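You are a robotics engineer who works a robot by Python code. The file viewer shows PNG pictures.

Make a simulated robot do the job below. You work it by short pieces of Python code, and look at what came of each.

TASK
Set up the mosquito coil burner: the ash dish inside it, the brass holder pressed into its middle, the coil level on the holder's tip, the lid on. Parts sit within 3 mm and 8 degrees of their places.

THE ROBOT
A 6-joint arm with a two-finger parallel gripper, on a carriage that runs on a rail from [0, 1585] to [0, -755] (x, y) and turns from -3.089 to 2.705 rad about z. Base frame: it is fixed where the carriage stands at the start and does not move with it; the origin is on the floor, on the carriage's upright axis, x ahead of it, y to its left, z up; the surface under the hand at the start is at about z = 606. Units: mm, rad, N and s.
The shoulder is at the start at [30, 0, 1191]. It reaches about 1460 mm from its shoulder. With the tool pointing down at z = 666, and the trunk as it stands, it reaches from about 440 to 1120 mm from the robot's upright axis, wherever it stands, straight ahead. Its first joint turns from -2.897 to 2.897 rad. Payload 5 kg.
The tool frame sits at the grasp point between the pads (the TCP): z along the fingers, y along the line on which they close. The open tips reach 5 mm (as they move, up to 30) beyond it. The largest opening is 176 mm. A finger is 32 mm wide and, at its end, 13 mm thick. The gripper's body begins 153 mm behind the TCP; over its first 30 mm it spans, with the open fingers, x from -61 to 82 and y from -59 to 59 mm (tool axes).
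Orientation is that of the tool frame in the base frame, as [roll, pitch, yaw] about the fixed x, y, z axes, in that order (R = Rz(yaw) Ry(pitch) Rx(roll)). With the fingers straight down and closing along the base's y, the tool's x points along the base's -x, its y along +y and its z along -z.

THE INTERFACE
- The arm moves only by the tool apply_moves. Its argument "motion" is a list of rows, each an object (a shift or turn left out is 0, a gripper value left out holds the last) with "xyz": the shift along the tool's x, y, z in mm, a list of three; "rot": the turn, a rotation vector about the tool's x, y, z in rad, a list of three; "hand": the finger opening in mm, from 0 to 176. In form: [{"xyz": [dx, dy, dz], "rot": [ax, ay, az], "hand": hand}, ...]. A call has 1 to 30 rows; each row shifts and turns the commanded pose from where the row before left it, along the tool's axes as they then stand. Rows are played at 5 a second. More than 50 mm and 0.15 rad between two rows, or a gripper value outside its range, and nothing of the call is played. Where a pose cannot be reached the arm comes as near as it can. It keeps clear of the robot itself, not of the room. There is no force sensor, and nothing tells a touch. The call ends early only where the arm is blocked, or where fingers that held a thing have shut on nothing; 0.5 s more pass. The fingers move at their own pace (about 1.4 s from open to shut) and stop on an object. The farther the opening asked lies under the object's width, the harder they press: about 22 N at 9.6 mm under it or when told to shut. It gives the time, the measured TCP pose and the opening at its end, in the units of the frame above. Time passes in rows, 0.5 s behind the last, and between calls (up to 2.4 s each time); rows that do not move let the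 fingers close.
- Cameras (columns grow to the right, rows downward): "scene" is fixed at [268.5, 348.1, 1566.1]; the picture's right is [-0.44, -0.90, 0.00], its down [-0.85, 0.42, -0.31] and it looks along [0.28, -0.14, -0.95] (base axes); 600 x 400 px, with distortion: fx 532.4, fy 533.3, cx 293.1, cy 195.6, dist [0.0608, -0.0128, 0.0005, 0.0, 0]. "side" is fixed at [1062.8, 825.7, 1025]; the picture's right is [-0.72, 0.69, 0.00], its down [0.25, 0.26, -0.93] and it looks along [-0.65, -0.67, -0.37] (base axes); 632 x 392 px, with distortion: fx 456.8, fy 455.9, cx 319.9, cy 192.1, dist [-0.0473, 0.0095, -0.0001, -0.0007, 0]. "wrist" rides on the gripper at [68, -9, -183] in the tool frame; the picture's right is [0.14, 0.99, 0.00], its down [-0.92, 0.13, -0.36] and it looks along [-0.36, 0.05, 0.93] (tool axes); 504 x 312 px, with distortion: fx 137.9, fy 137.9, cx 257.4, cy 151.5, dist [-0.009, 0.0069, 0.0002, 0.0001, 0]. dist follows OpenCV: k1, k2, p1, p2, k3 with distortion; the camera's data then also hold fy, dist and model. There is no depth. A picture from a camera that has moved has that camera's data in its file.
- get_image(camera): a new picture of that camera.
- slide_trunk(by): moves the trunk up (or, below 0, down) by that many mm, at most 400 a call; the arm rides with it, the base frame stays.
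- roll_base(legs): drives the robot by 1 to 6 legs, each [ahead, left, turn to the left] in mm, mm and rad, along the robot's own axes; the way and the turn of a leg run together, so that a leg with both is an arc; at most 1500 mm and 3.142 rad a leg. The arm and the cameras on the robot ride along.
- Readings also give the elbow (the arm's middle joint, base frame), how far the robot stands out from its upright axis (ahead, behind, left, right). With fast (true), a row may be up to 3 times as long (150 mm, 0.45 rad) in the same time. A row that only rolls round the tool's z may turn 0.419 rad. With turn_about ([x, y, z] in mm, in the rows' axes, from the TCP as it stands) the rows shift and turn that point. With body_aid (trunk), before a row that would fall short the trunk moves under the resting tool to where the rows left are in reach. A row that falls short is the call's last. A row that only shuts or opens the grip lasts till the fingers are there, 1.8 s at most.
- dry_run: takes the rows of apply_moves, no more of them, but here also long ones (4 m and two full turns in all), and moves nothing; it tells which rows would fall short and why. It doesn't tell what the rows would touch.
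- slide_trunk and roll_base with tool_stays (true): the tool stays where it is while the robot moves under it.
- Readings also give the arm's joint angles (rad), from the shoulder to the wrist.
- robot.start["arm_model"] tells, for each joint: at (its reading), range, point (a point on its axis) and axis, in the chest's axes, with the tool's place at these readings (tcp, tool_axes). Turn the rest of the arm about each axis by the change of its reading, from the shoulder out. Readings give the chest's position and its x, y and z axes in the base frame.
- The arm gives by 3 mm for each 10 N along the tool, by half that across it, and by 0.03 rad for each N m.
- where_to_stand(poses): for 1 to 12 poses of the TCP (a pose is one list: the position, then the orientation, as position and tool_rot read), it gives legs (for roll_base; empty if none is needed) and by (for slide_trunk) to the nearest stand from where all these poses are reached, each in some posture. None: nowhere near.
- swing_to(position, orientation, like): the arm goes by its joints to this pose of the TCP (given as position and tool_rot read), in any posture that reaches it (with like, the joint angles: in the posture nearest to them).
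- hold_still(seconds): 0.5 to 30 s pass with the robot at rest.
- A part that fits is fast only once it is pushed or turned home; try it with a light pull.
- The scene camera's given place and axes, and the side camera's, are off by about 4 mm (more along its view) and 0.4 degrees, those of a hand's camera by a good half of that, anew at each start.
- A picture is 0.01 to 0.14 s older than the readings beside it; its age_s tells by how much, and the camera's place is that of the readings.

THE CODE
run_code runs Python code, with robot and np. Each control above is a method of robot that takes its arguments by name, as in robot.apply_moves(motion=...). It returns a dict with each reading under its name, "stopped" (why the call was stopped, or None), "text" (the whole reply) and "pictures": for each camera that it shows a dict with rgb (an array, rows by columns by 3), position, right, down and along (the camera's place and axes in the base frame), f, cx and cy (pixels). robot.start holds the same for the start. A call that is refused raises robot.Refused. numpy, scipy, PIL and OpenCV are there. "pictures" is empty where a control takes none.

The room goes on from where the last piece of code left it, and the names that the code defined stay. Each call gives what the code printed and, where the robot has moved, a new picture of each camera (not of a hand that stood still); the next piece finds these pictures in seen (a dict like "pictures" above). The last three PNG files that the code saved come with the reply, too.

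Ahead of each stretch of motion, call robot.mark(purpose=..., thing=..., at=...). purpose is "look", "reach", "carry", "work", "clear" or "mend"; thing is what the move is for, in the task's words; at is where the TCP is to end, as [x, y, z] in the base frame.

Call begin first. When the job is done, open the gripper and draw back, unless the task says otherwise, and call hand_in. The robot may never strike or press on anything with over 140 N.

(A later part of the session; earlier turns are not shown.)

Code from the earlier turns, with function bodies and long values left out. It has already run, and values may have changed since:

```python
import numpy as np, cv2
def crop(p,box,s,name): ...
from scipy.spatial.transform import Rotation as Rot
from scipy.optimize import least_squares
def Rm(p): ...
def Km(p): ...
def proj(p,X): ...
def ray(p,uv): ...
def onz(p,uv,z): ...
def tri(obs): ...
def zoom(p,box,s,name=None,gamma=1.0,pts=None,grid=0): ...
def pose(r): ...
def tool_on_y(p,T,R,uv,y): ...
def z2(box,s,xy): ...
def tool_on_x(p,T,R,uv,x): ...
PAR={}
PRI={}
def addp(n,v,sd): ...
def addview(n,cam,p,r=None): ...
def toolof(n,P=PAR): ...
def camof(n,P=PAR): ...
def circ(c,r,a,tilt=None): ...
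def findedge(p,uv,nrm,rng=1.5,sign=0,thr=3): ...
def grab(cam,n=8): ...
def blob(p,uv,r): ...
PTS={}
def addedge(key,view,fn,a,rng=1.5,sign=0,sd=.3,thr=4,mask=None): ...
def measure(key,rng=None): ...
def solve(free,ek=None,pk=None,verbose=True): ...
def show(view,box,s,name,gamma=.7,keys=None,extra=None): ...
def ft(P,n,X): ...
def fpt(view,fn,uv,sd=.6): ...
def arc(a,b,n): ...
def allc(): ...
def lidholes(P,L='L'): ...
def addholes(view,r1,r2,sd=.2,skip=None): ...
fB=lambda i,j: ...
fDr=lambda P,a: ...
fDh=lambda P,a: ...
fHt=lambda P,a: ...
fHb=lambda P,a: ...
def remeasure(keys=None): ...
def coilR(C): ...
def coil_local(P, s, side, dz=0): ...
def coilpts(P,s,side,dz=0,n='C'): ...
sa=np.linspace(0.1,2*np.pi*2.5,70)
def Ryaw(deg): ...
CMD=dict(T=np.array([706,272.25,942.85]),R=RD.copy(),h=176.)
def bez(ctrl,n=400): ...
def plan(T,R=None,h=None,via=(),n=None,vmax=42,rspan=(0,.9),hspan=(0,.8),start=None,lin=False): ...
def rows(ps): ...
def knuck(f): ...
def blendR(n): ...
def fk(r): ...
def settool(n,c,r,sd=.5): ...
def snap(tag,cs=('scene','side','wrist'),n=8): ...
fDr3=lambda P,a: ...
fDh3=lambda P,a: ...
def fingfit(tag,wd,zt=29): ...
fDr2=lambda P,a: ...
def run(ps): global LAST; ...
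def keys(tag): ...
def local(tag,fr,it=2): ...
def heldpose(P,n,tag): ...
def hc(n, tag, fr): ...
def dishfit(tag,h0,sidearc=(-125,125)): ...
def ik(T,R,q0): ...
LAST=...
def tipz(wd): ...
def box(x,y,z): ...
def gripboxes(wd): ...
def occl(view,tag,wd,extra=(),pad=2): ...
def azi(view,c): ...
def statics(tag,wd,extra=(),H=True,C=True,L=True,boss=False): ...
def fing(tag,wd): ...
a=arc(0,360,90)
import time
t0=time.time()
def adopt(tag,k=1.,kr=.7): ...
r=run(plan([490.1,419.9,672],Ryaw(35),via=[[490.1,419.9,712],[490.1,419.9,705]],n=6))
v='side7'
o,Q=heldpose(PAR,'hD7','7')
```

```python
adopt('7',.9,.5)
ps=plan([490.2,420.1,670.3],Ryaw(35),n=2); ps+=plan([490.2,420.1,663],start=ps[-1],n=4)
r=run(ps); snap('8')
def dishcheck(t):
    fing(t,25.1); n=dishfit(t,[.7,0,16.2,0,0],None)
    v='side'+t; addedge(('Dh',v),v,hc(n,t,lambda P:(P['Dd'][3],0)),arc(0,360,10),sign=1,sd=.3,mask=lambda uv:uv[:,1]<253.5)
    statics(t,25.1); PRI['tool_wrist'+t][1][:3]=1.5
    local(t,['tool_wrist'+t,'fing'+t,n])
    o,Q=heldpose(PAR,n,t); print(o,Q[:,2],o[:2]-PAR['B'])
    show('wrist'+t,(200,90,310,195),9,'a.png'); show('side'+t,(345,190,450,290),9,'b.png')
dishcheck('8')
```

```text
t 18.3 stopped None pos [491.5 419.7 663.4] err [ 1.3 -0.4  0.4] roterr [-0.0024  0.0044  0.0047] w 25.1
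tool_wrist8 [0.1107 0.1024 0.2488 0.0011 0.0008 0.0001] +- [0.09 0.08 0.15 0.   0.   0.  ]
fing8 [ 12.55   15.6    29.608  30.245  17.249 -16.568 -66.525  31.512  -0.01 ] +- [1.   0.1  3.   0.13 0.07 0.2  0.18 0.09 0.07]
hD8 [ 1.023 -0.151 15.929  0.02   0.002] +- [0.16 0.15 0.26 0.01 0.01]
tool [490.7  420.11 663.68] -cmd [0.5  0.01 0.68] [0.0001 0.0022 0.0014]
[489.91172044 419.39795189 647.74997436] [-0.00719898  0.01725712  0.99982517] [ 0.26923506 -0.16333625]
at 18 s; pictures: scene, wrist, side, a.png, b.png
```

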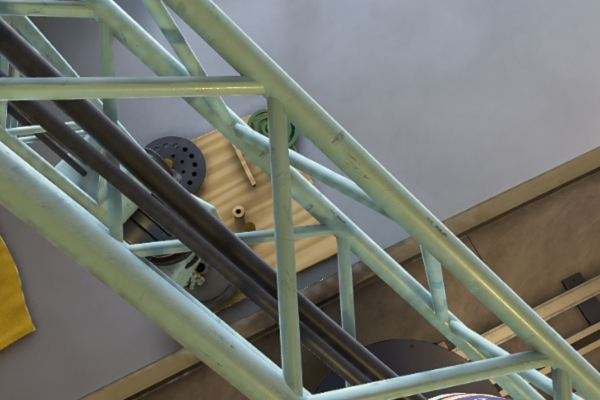

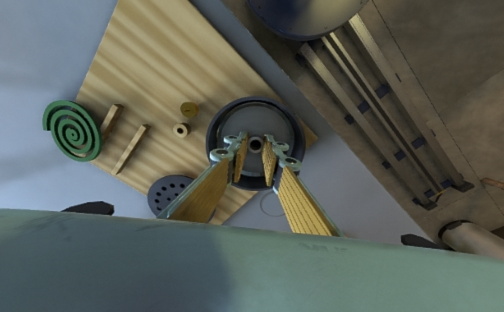

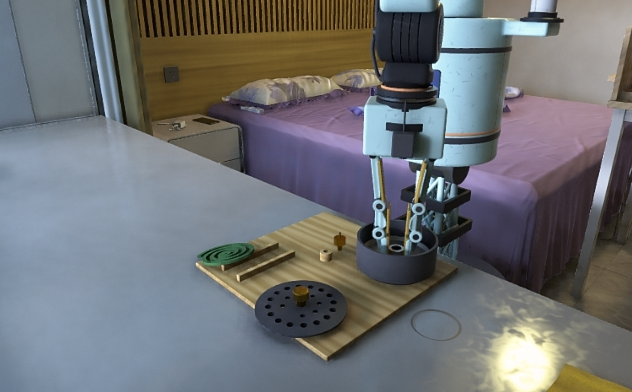

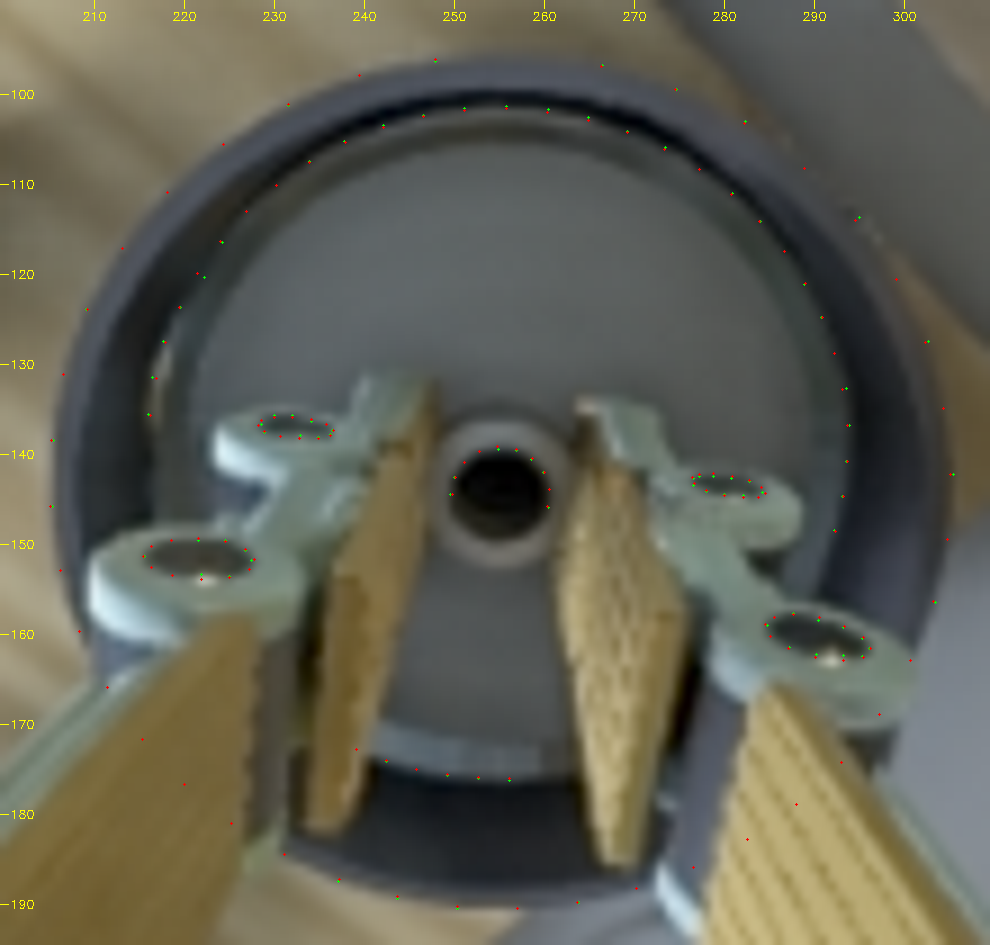

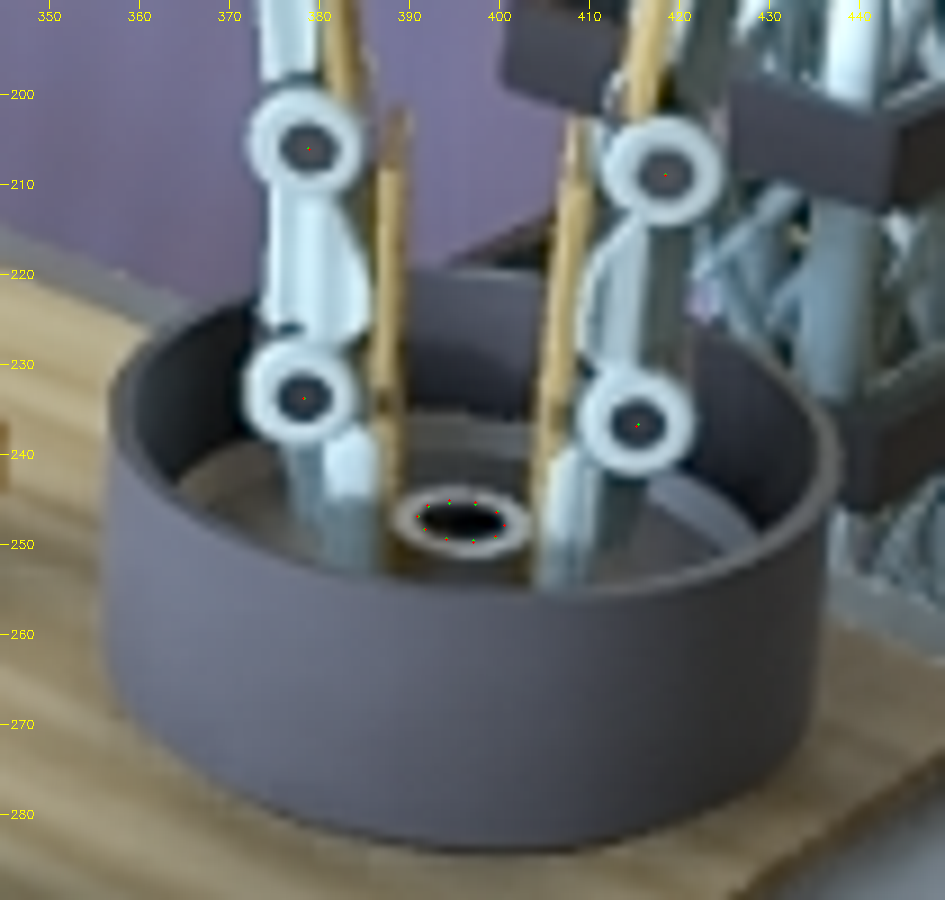

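```python
r=run(plan([490.1,420.1,649],n=5)); snap('9'); dishcheck('9')
zoom(camof('wrist9'),(240,128,272,160),24,'c.png',.5)
```

```text
t 19.4 stopped None pos [490.2 420.9 650.3] err [0.1 0.8 1.3] roterr [-0.0024  0.0044  0.0047] w 25.1
tool_wrist9 [ 0.4295 -0.3668  0.7296  0.0004  0.0009 -0.0004] +- [0.08 0.07 0.14 0.   0.   0.  ]
fing9 [ 12.55   15.6    29.608  30.317  17.215 -16.322 -66.422  31.543  -0.048] +- [1.   0.1  3.   0.12 0.07 0.21 0.17 0.09 0.07]
hD9 [ 1.129 -0.196 15.638  0.022  0.   ] +- [0.16 0.17 0.3  0.01 0.01]
tool [490.38 419.94 650.18] -cmd [ 0.28 -0.16  1.18] [-0.0003  0.0025  0.0013]
[489.5335498  419.12469462 634.54452887] [-0.01005493  0.01835815  0.99978091] [-0.10893558 -0.43659352]
at 19 s; pictures: scene, wrist, side, a.png, b.png, c.png
```

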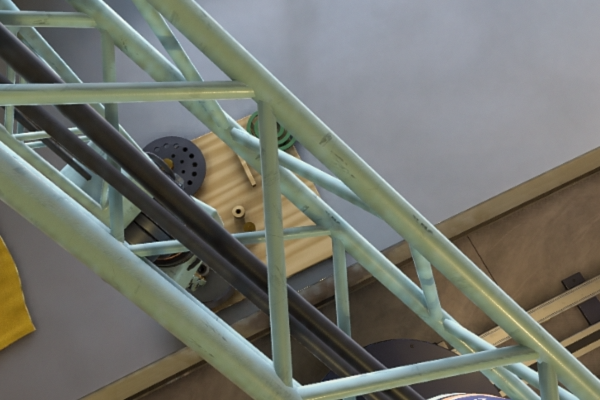

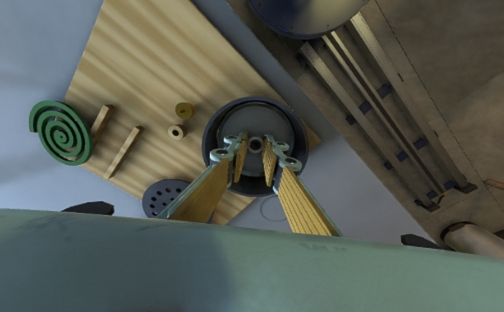

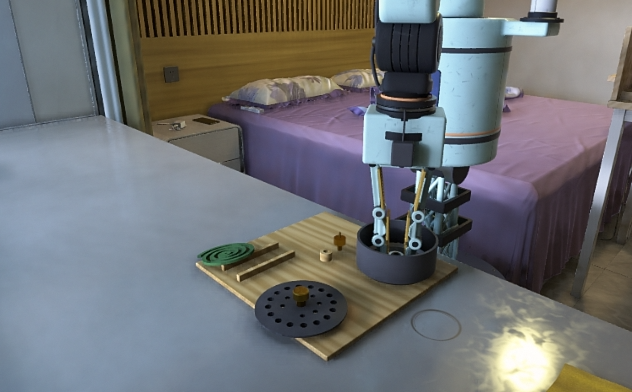

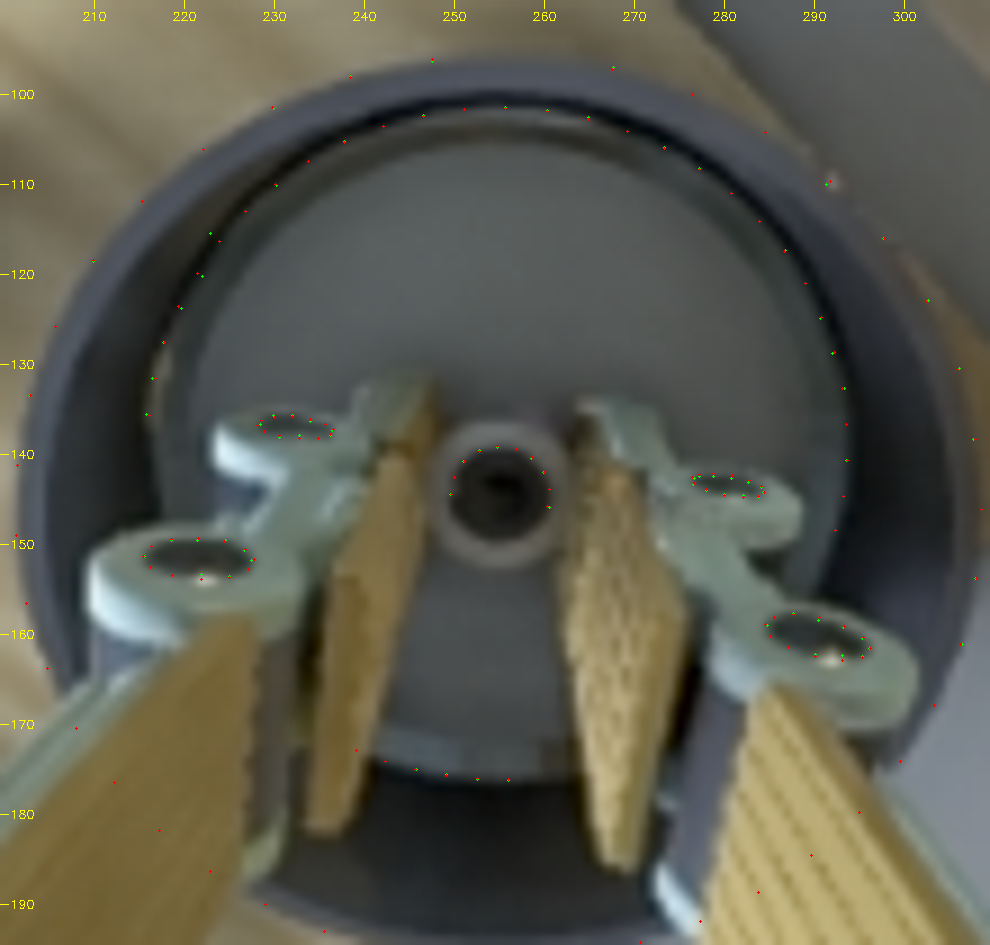

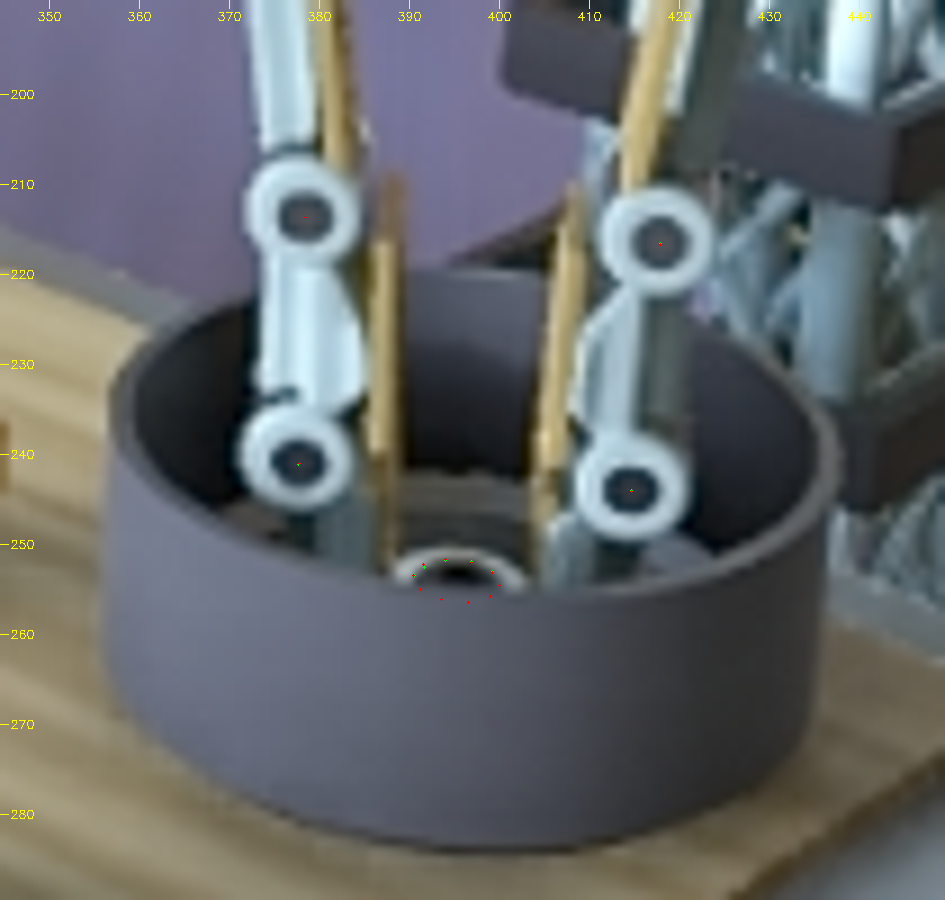

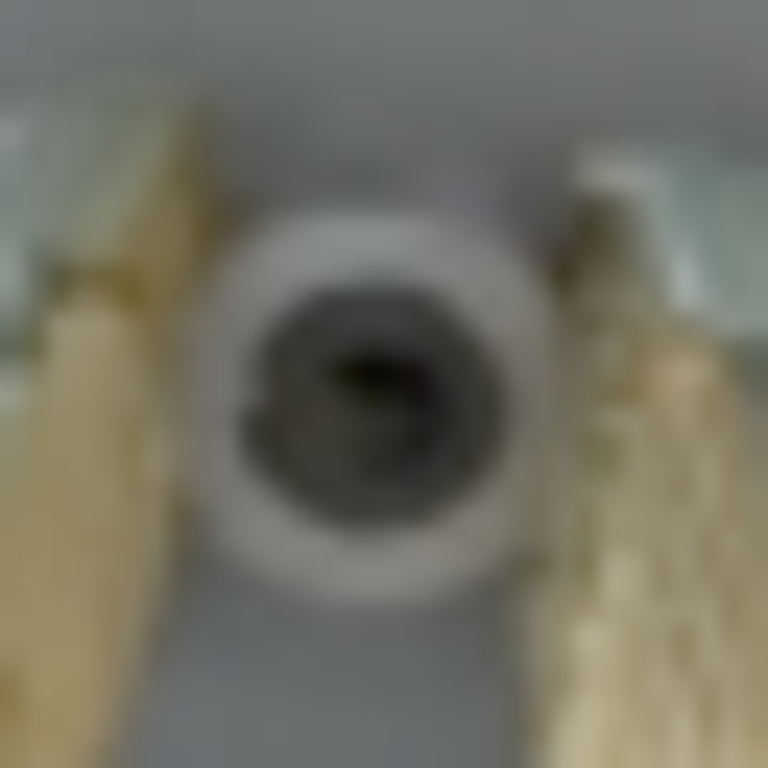

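```python
robot.mark(purpose='work',thing='ash dish',at=[490.1,420.1,649])
r=run(plan([490.1,420.1,645.8],n=2)); snap('10'); dishcheck('10')
```

```text
t 20.0 stopped None pos [490.2 420.8 650.3] err [0.1 0.7 4.5] roterr [-0.0024  0.0044  0.0047] w 25.1
tool_wrist10 [ 0.4116 -0.5394  2.517   0.0061  0.007   0.0025] +- [0.09 0.08 0.14 0.   0.   0.  ]
fing10 [ 12.55   15.6    29.608  30.305  17.233 -16.443 -66.473  31.536   0.046] +- [1.   0.1  3.   0.13 0.07 0.2  0.18 0.12 0.07]
hD10 [ 1.153 -0.18  15.624  0.021  0.   ] +- [0.16 0.18 0.3  0.01 0.01]
tool [490.36 419.73 650.03] -cmd [ 0.26 -0.37  4.23] [0.0052 0.0085 0.0043]
[489.39229753 418.99782787 634.40753683] [-0.00362532  0.01209913  0.99992023] [-0.25018785 -0.56346027]
at 20 s; pictures: scene, wrist, side, a.png, b.png
```

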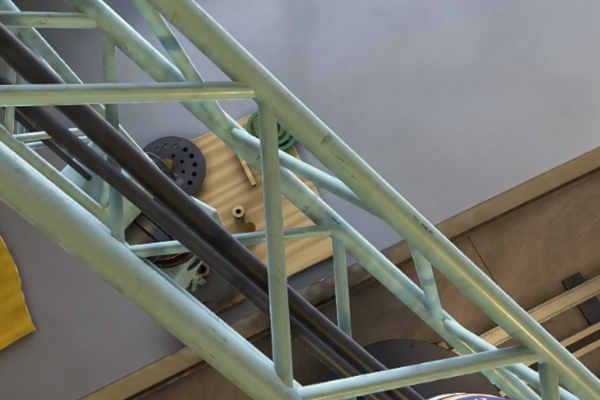

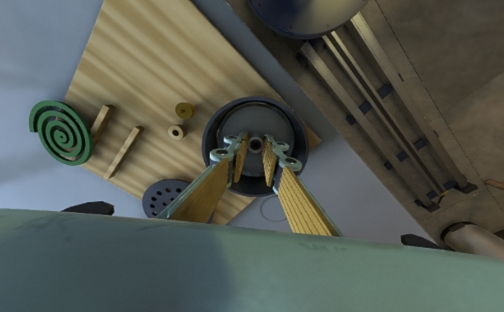

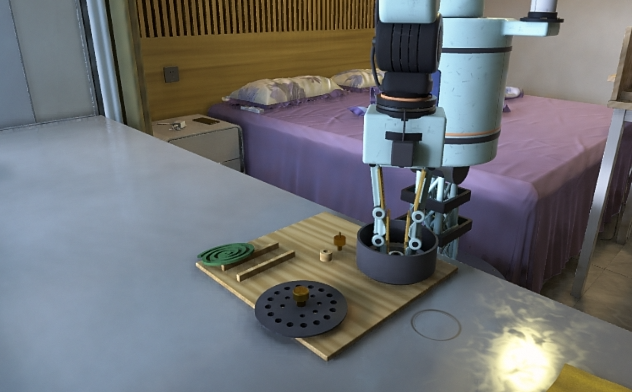

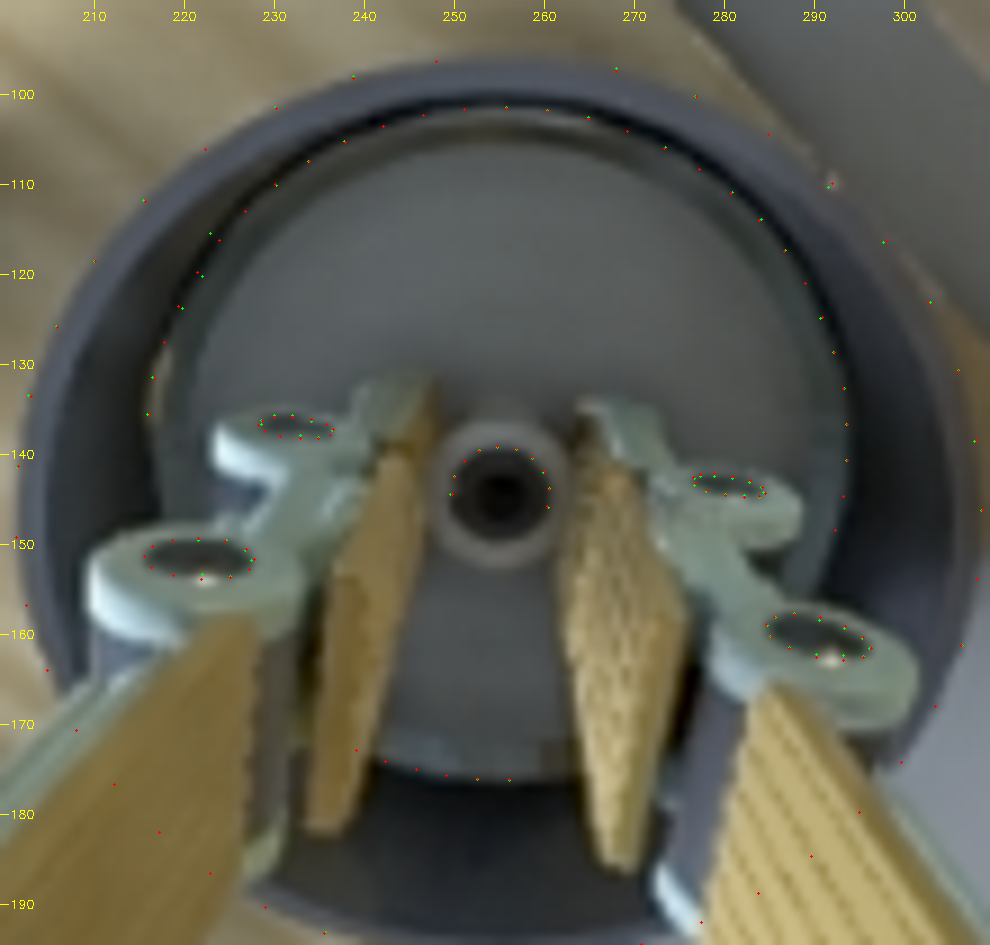

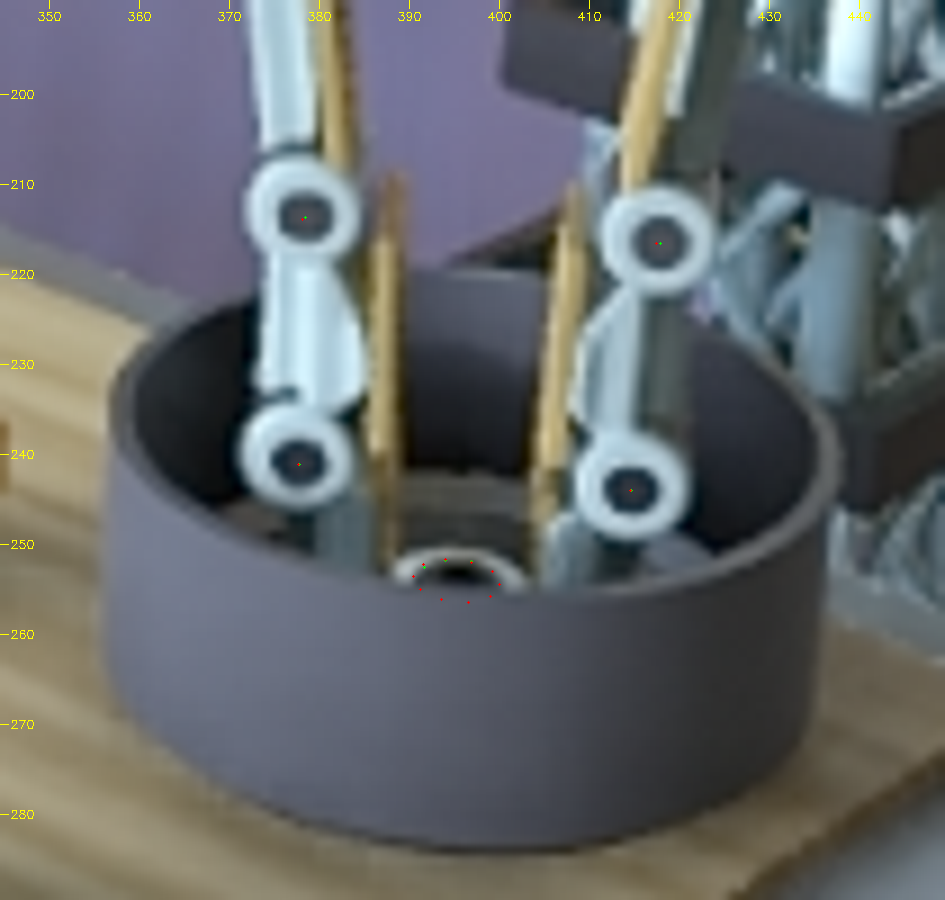

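```python
print(PAR['p_sock'],PAR['p_tip'])
robot.mark(purpose='clear',thing='ash dish',at=[490.1,420.1,651])
ps=plan([490.1,420.1,650],n=1); ps.append(dict(ps[-1],h=38))
r=run(ps)
if r['width']>34:
    robot.mark(purpose='reach',thing='brass holder',at=[519.7,314.6,659.7])
    CMD['T']=CMD['T']+[.3,-.1,.4]
    tgt=np.array([519.7,314.6,680])
    ps=plan(tgt,Ryaw(72),via=[[490.1,420.1,730],[490.1,420.1,750],tgt+[0,0,70],tgt+[0,0,55]],n=13,rspan=(.1,.7))
    print(np.array([[*p['T'],np.degrees(np.arctan2(-p['R'][1,0],-p['R'][0,0]))] for p in ps]).round(0))
    r=run(ps); snap('11'); fing('11',38); statics('11',38); PRI['tool_wrist11'][1][:3]=1
    local('11',['tool_wrist11','fing11'])
    T,R=toolof('wrist11'); print(R.T@(PAR['H']+[0,0,27.7]-T))
    show('wrist11',(150,80,370,240),5,'a.png',extra=allc()); show('side11',(305,185,385,270),11,'b.png',extra=allc()); show('wrist11',(235,120,275,160),22,'c.png')
```

```text
[559.35771838 319.16883178 628.00236194] [518.73304078 314.13474834 649.87857031]
t 20.8 stopped None pos [492.  421.  650.2] err [1.9 0.9 0.2] roterr [0.0027 0.0007 0.0027] w 38.3
[[490. 420. 654.  35.]
 [490. 420. 664.  36.]
 [490. 420. 680.  40.]
 [491. 417. 699.  45.]
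 [493. 408. 719.  52.]
 [499. 390. 734.  59.]
 [505. 367. 739.  65.]
 [512. 344. 737.  70.]
 [517. 325. 726.  72.]
 [519. 316. 709.  72.]
 [520. 315. 694.  72.]
 [520. 315. 684.  72.]
 [520. 315. 680.  72.]]
t 23.7 stopped None pos [521.  314.8 680.2] err [1.3 0.2 0.2] roterr [ 0.002  -0.0034 -0.003 ] w 38.9
tool_wrist11 [-0.2581 -0.7526 -0.2951  0.0002  0.0009 -0.0016] +- [0.11 0.11 0.15 0.   0.   0.  ]
fing11 [ 19.     15.6    29.971  37.37   17.231 -15.727 -65.833  38.556  -0.043] +- [1.   0.1  3.   0.14 0.07 0.22 0.18 0.1  0.08]
tool [519.82 314.03 679.85] -cmd [ 0.12 -0.57 -0.15] [ 0.0013 -0.0004 -0.0023]
[-0.41242776  0.30469263 40.65491728]
at 24 s; pictures: scene, wrist, side, a.png, b.png, c.png
```

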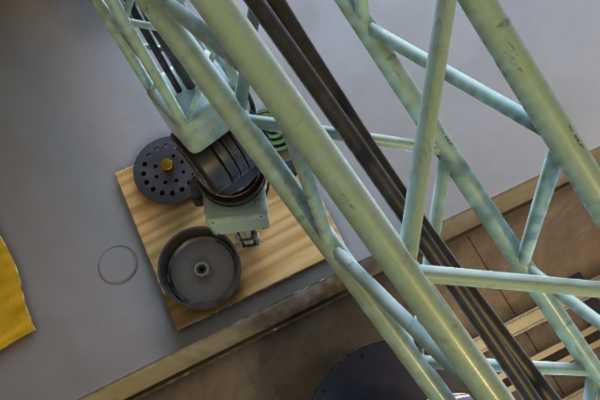

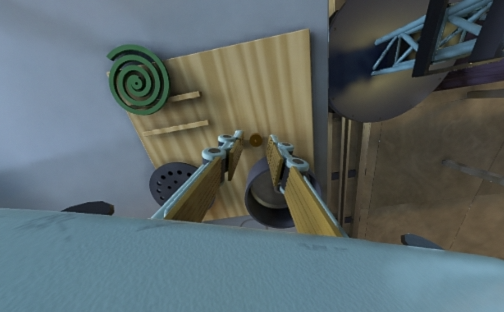

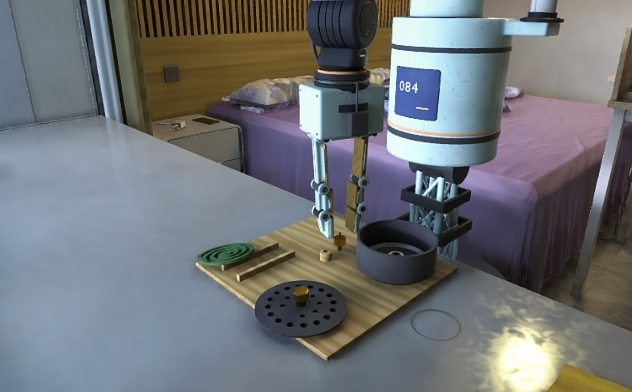

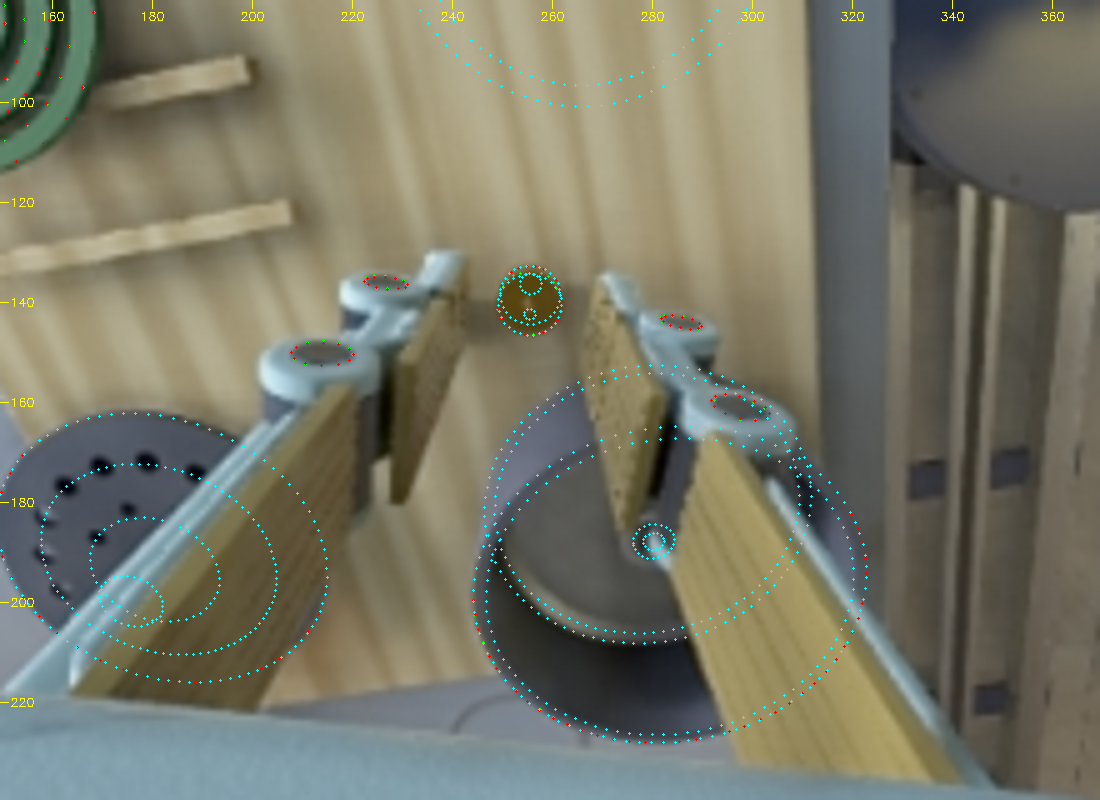

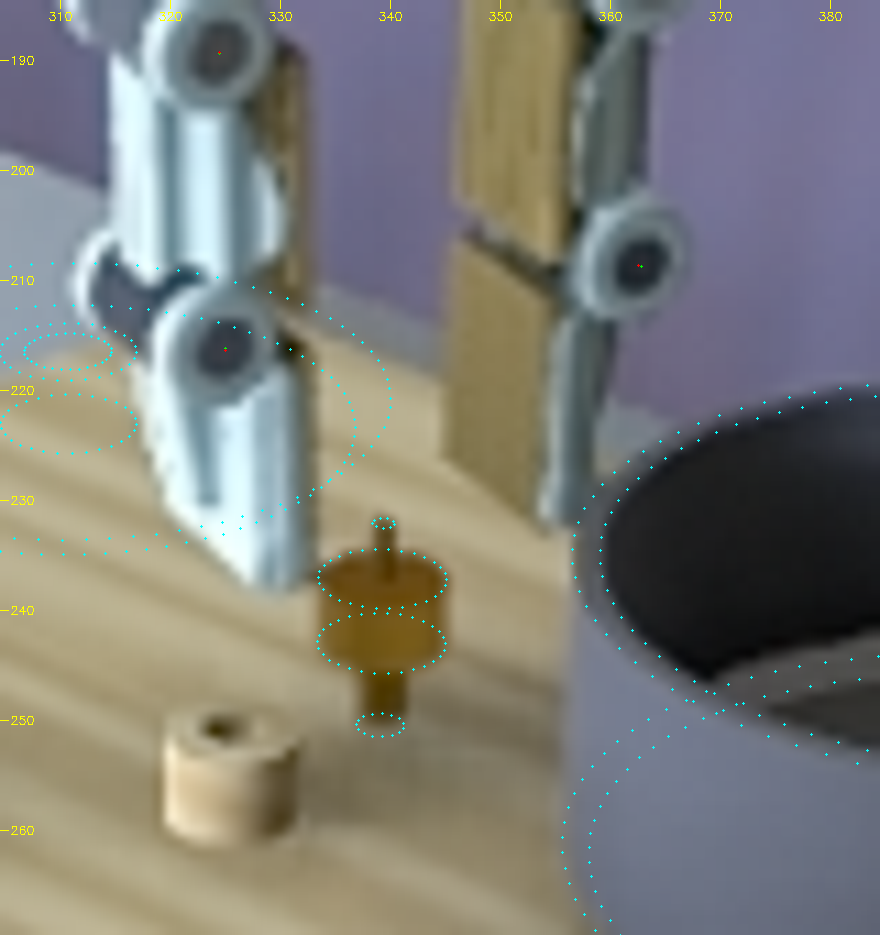

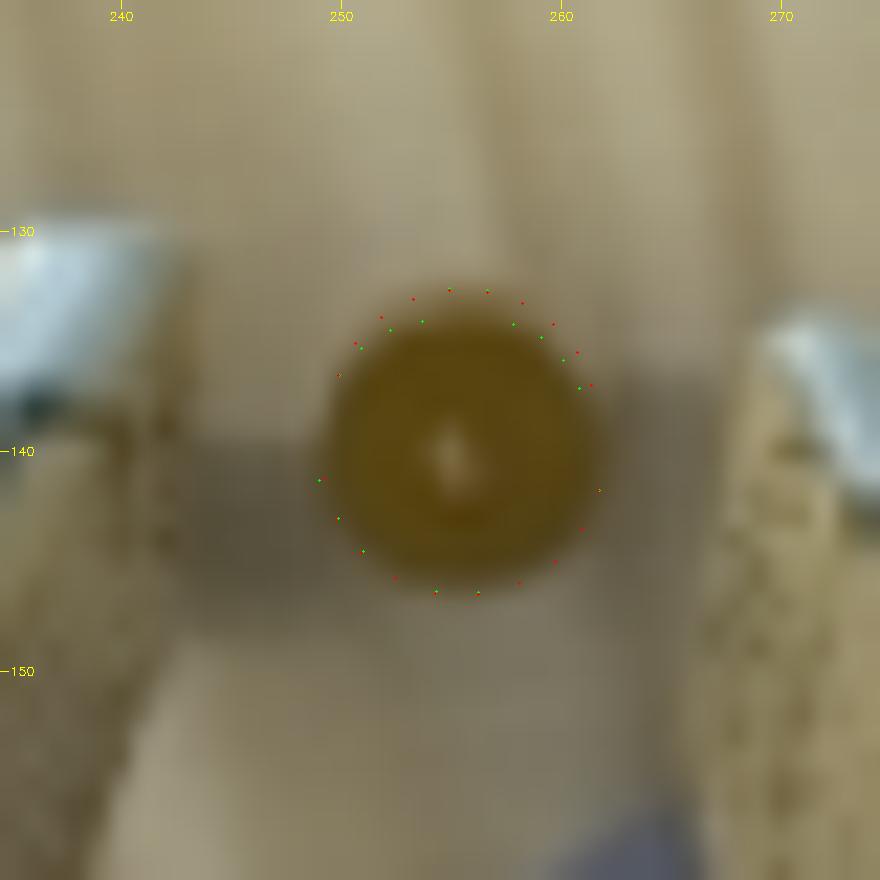

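```python
def shift(v0,v1,fn,aa,sign=0,mask=None):
    # rigid xy shift of an edge set between two pictures of one fixed camera
    c0,c1=camof(v0),camof(v1); X=fn(PAR,aa); uv=proj(c0,X); t=proj(c0,fn(PAR,aa+1e-3))-uv; t/=np.linalg.norm(t,axis=1)[:,None]; n=np.c_[-t[:,1],t[:,0]]
    m0,k0,_=findedge(c0,uv,n,1.5,sign); m1,k1,_=findedge(c1,uv,n,2,sign); k=k0&k1
    if mask is not None: k&=mask(uv)
    J=np.c_[((proj(c0,X+[1,0,0])-uv)*n).sum(1),((proj(c0,X+[0,1,0])-uv)*n).sum(1)]; d=((m1-m0)*n).sum(1)
    return least_squares(lambda x:(J[k]@x-d[k]),[0,0],loss='cauchy',f_scale=.15).x.round(2),k.sum()
print(shift('side0','side11',fB(0,6),arc(-50,120,40)),shift('scene0','scene11',fB(0,2),arc(0,120,30)),shift('scene0','scene11',fB(0,6),arc(135,270,30)))
adopt('11',.9,.6)
ps=plan([519.7,314.6,659.8],Ryaw(72),h=29,n=5,hspan=(0,.6)); ps.append(dict(ps[-1],h=25)); ps.append(dict(ps[-1],h=21)); ps.append(dict(ps[-1],h=0))
r=run(ps); snap('12')
show('wrist12',(225,115,285,170),16,'a.png',extra=allc()); show('side12',(305,195,385,270),11,'b.png',extra=allc())
```

```text
(array([-0.  ,  0.08]), np.int64(39)) (array([-0.07,  0.08]), np.int64(30)) (array([ 0.24, -0.12]), np.int64(28))
t 26.0 stopped None pos [520.1 314.8 661.2] err [0.4 0.2 1.4] roterr [ 0.002  -0.0034 -0.003 ] w 21.7
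at 26 s; pictures: scene, wrist, side, a.png, b.png
```

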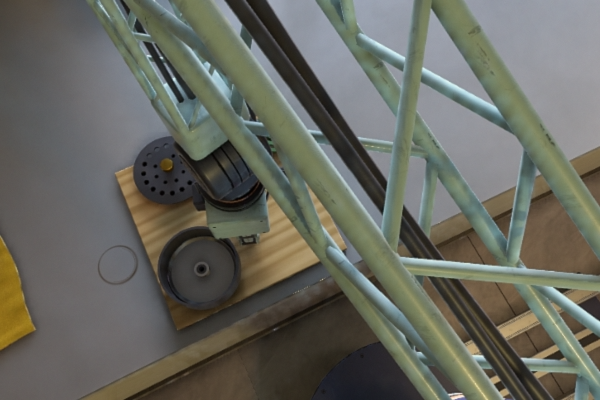

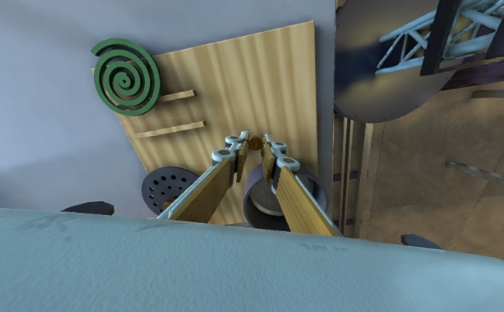

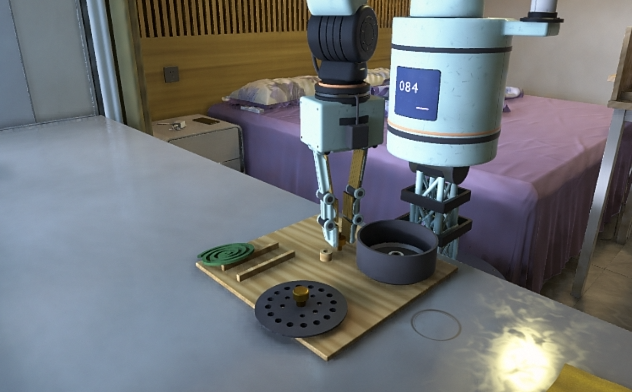

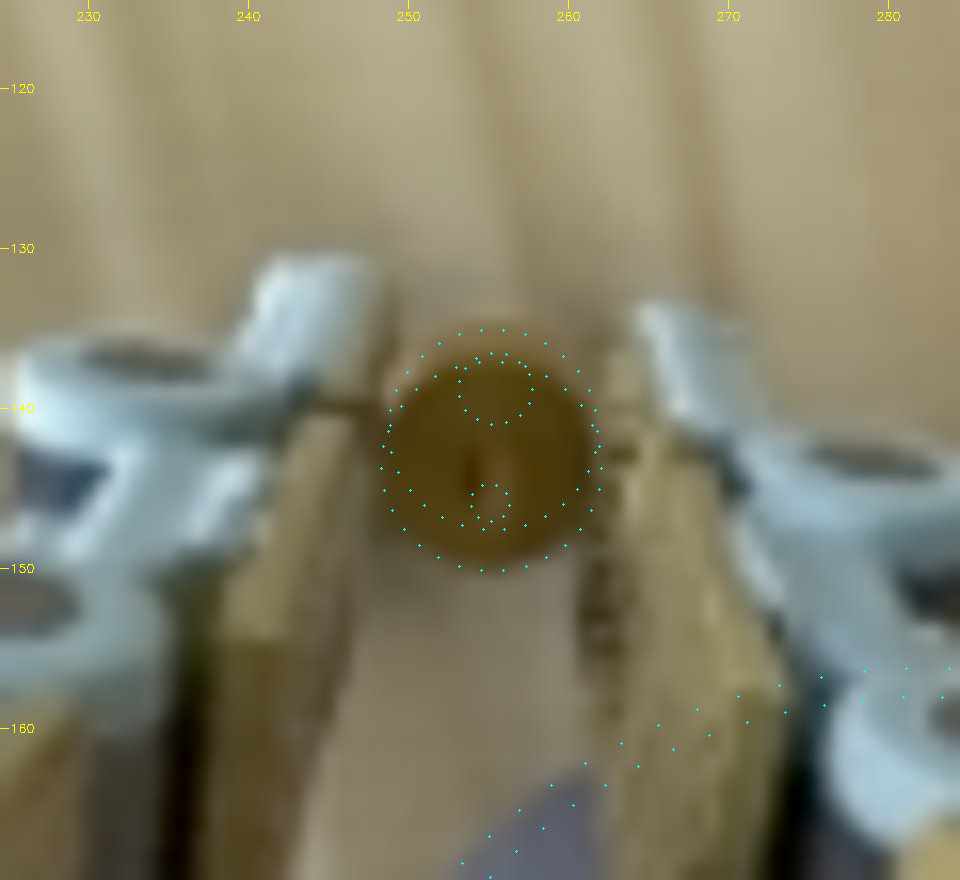

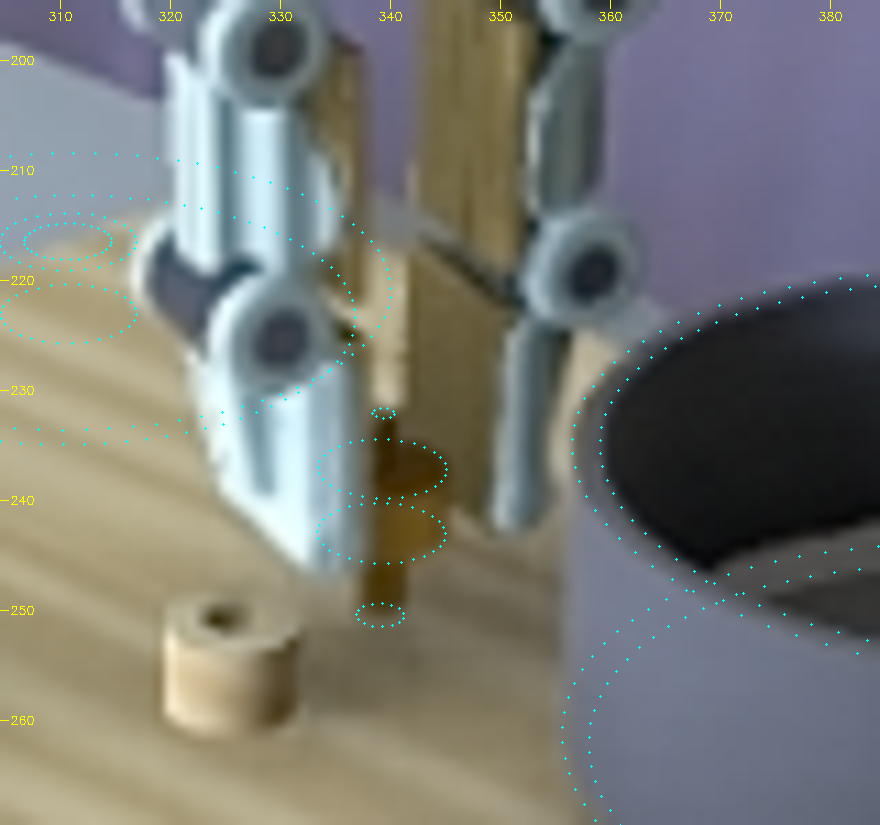

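```python
fing('12',21.7); statics('12',21.7,H=False); PRI['tool_wrist12'][1][:3]=1
local('12',['tool_wrist12','fing12'])
T,R=toolof('wrist12'); h12=R.T@(PAR['H']+[0,0,27.7]-T); print(h12)
robot.mark(purpose='carry',thing='brass holder',at=[489.6,419.5,668])
tgt=np.array([489.6,419.5,692]); s0=CMD['T'].copy()
ps=plan(tgt,Ryaw(35),via=[s0+[0,0,85],s0+[0,0,100],s0+[0,10,100],tgt+[0,0,60],tgt+[0,0,45]],n=16,rspan=(.25,.9))
print(np.array([[*p['T'],np.hypot(*(p['T'][:2]-PAR['B']))] for p in ps]).round(0))
r=run(ps); snap('13')
show('wrist13',(225,115,285,170),16,'a.png',extra=allc()); show('side13',(370,212,422,262),18,'b.png',extra=allc())
```

```text
tool_wrist12 [-0.3864  0.1037 -0.4667  0.      0.0002 -0.0013] +- [0.12 0.14 0.19 0.   0.   0.  ]
fing12 [ 10.85   15.6    29.442  28.434  17.157 -16.394 -66.663  29.595   0.004] +- [1.   0.1  3.   0.12 0.07 0.23 0.19 0.1  0.08]
tool [519.36 314.88 659.93] -cmd [-0.34  0.28  0.13] [ 0.0008 -0.0011 -0.0022]
[ 0.22261997 -0.3866096  20.72696676]
[[520. 315. 662. 109.]
 [520. 315. 669. 109.]
 [520. 315. 680. 109.]
 [520. 315. 695. 109.]
 [520. 315. 712. 108.]
 [519. 318. 730. 106.]
 [516. 328. 747.  95.]
 [511. 347. 752.  75.]
 [505. 367. 750.  55.]
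 [500. 386. 746.  35.]
 [495. 402. 738.  18.]
 [491. 414. 726.   6.]
 [490. 418. 713.   1.]
 [490. 419. 702.   0.]
 [490. 419. 695.   0.]
 [490. 420. 692.   0.]]
t 29.5 stopped None pos [489.3 420.3 691.6] err [-0.3  0.8 -0.4] roterr [0.0019 0.0001 0.0007] w 21.7
at 30 s; pictures: scene, wrist, side, a.png, b.png
```

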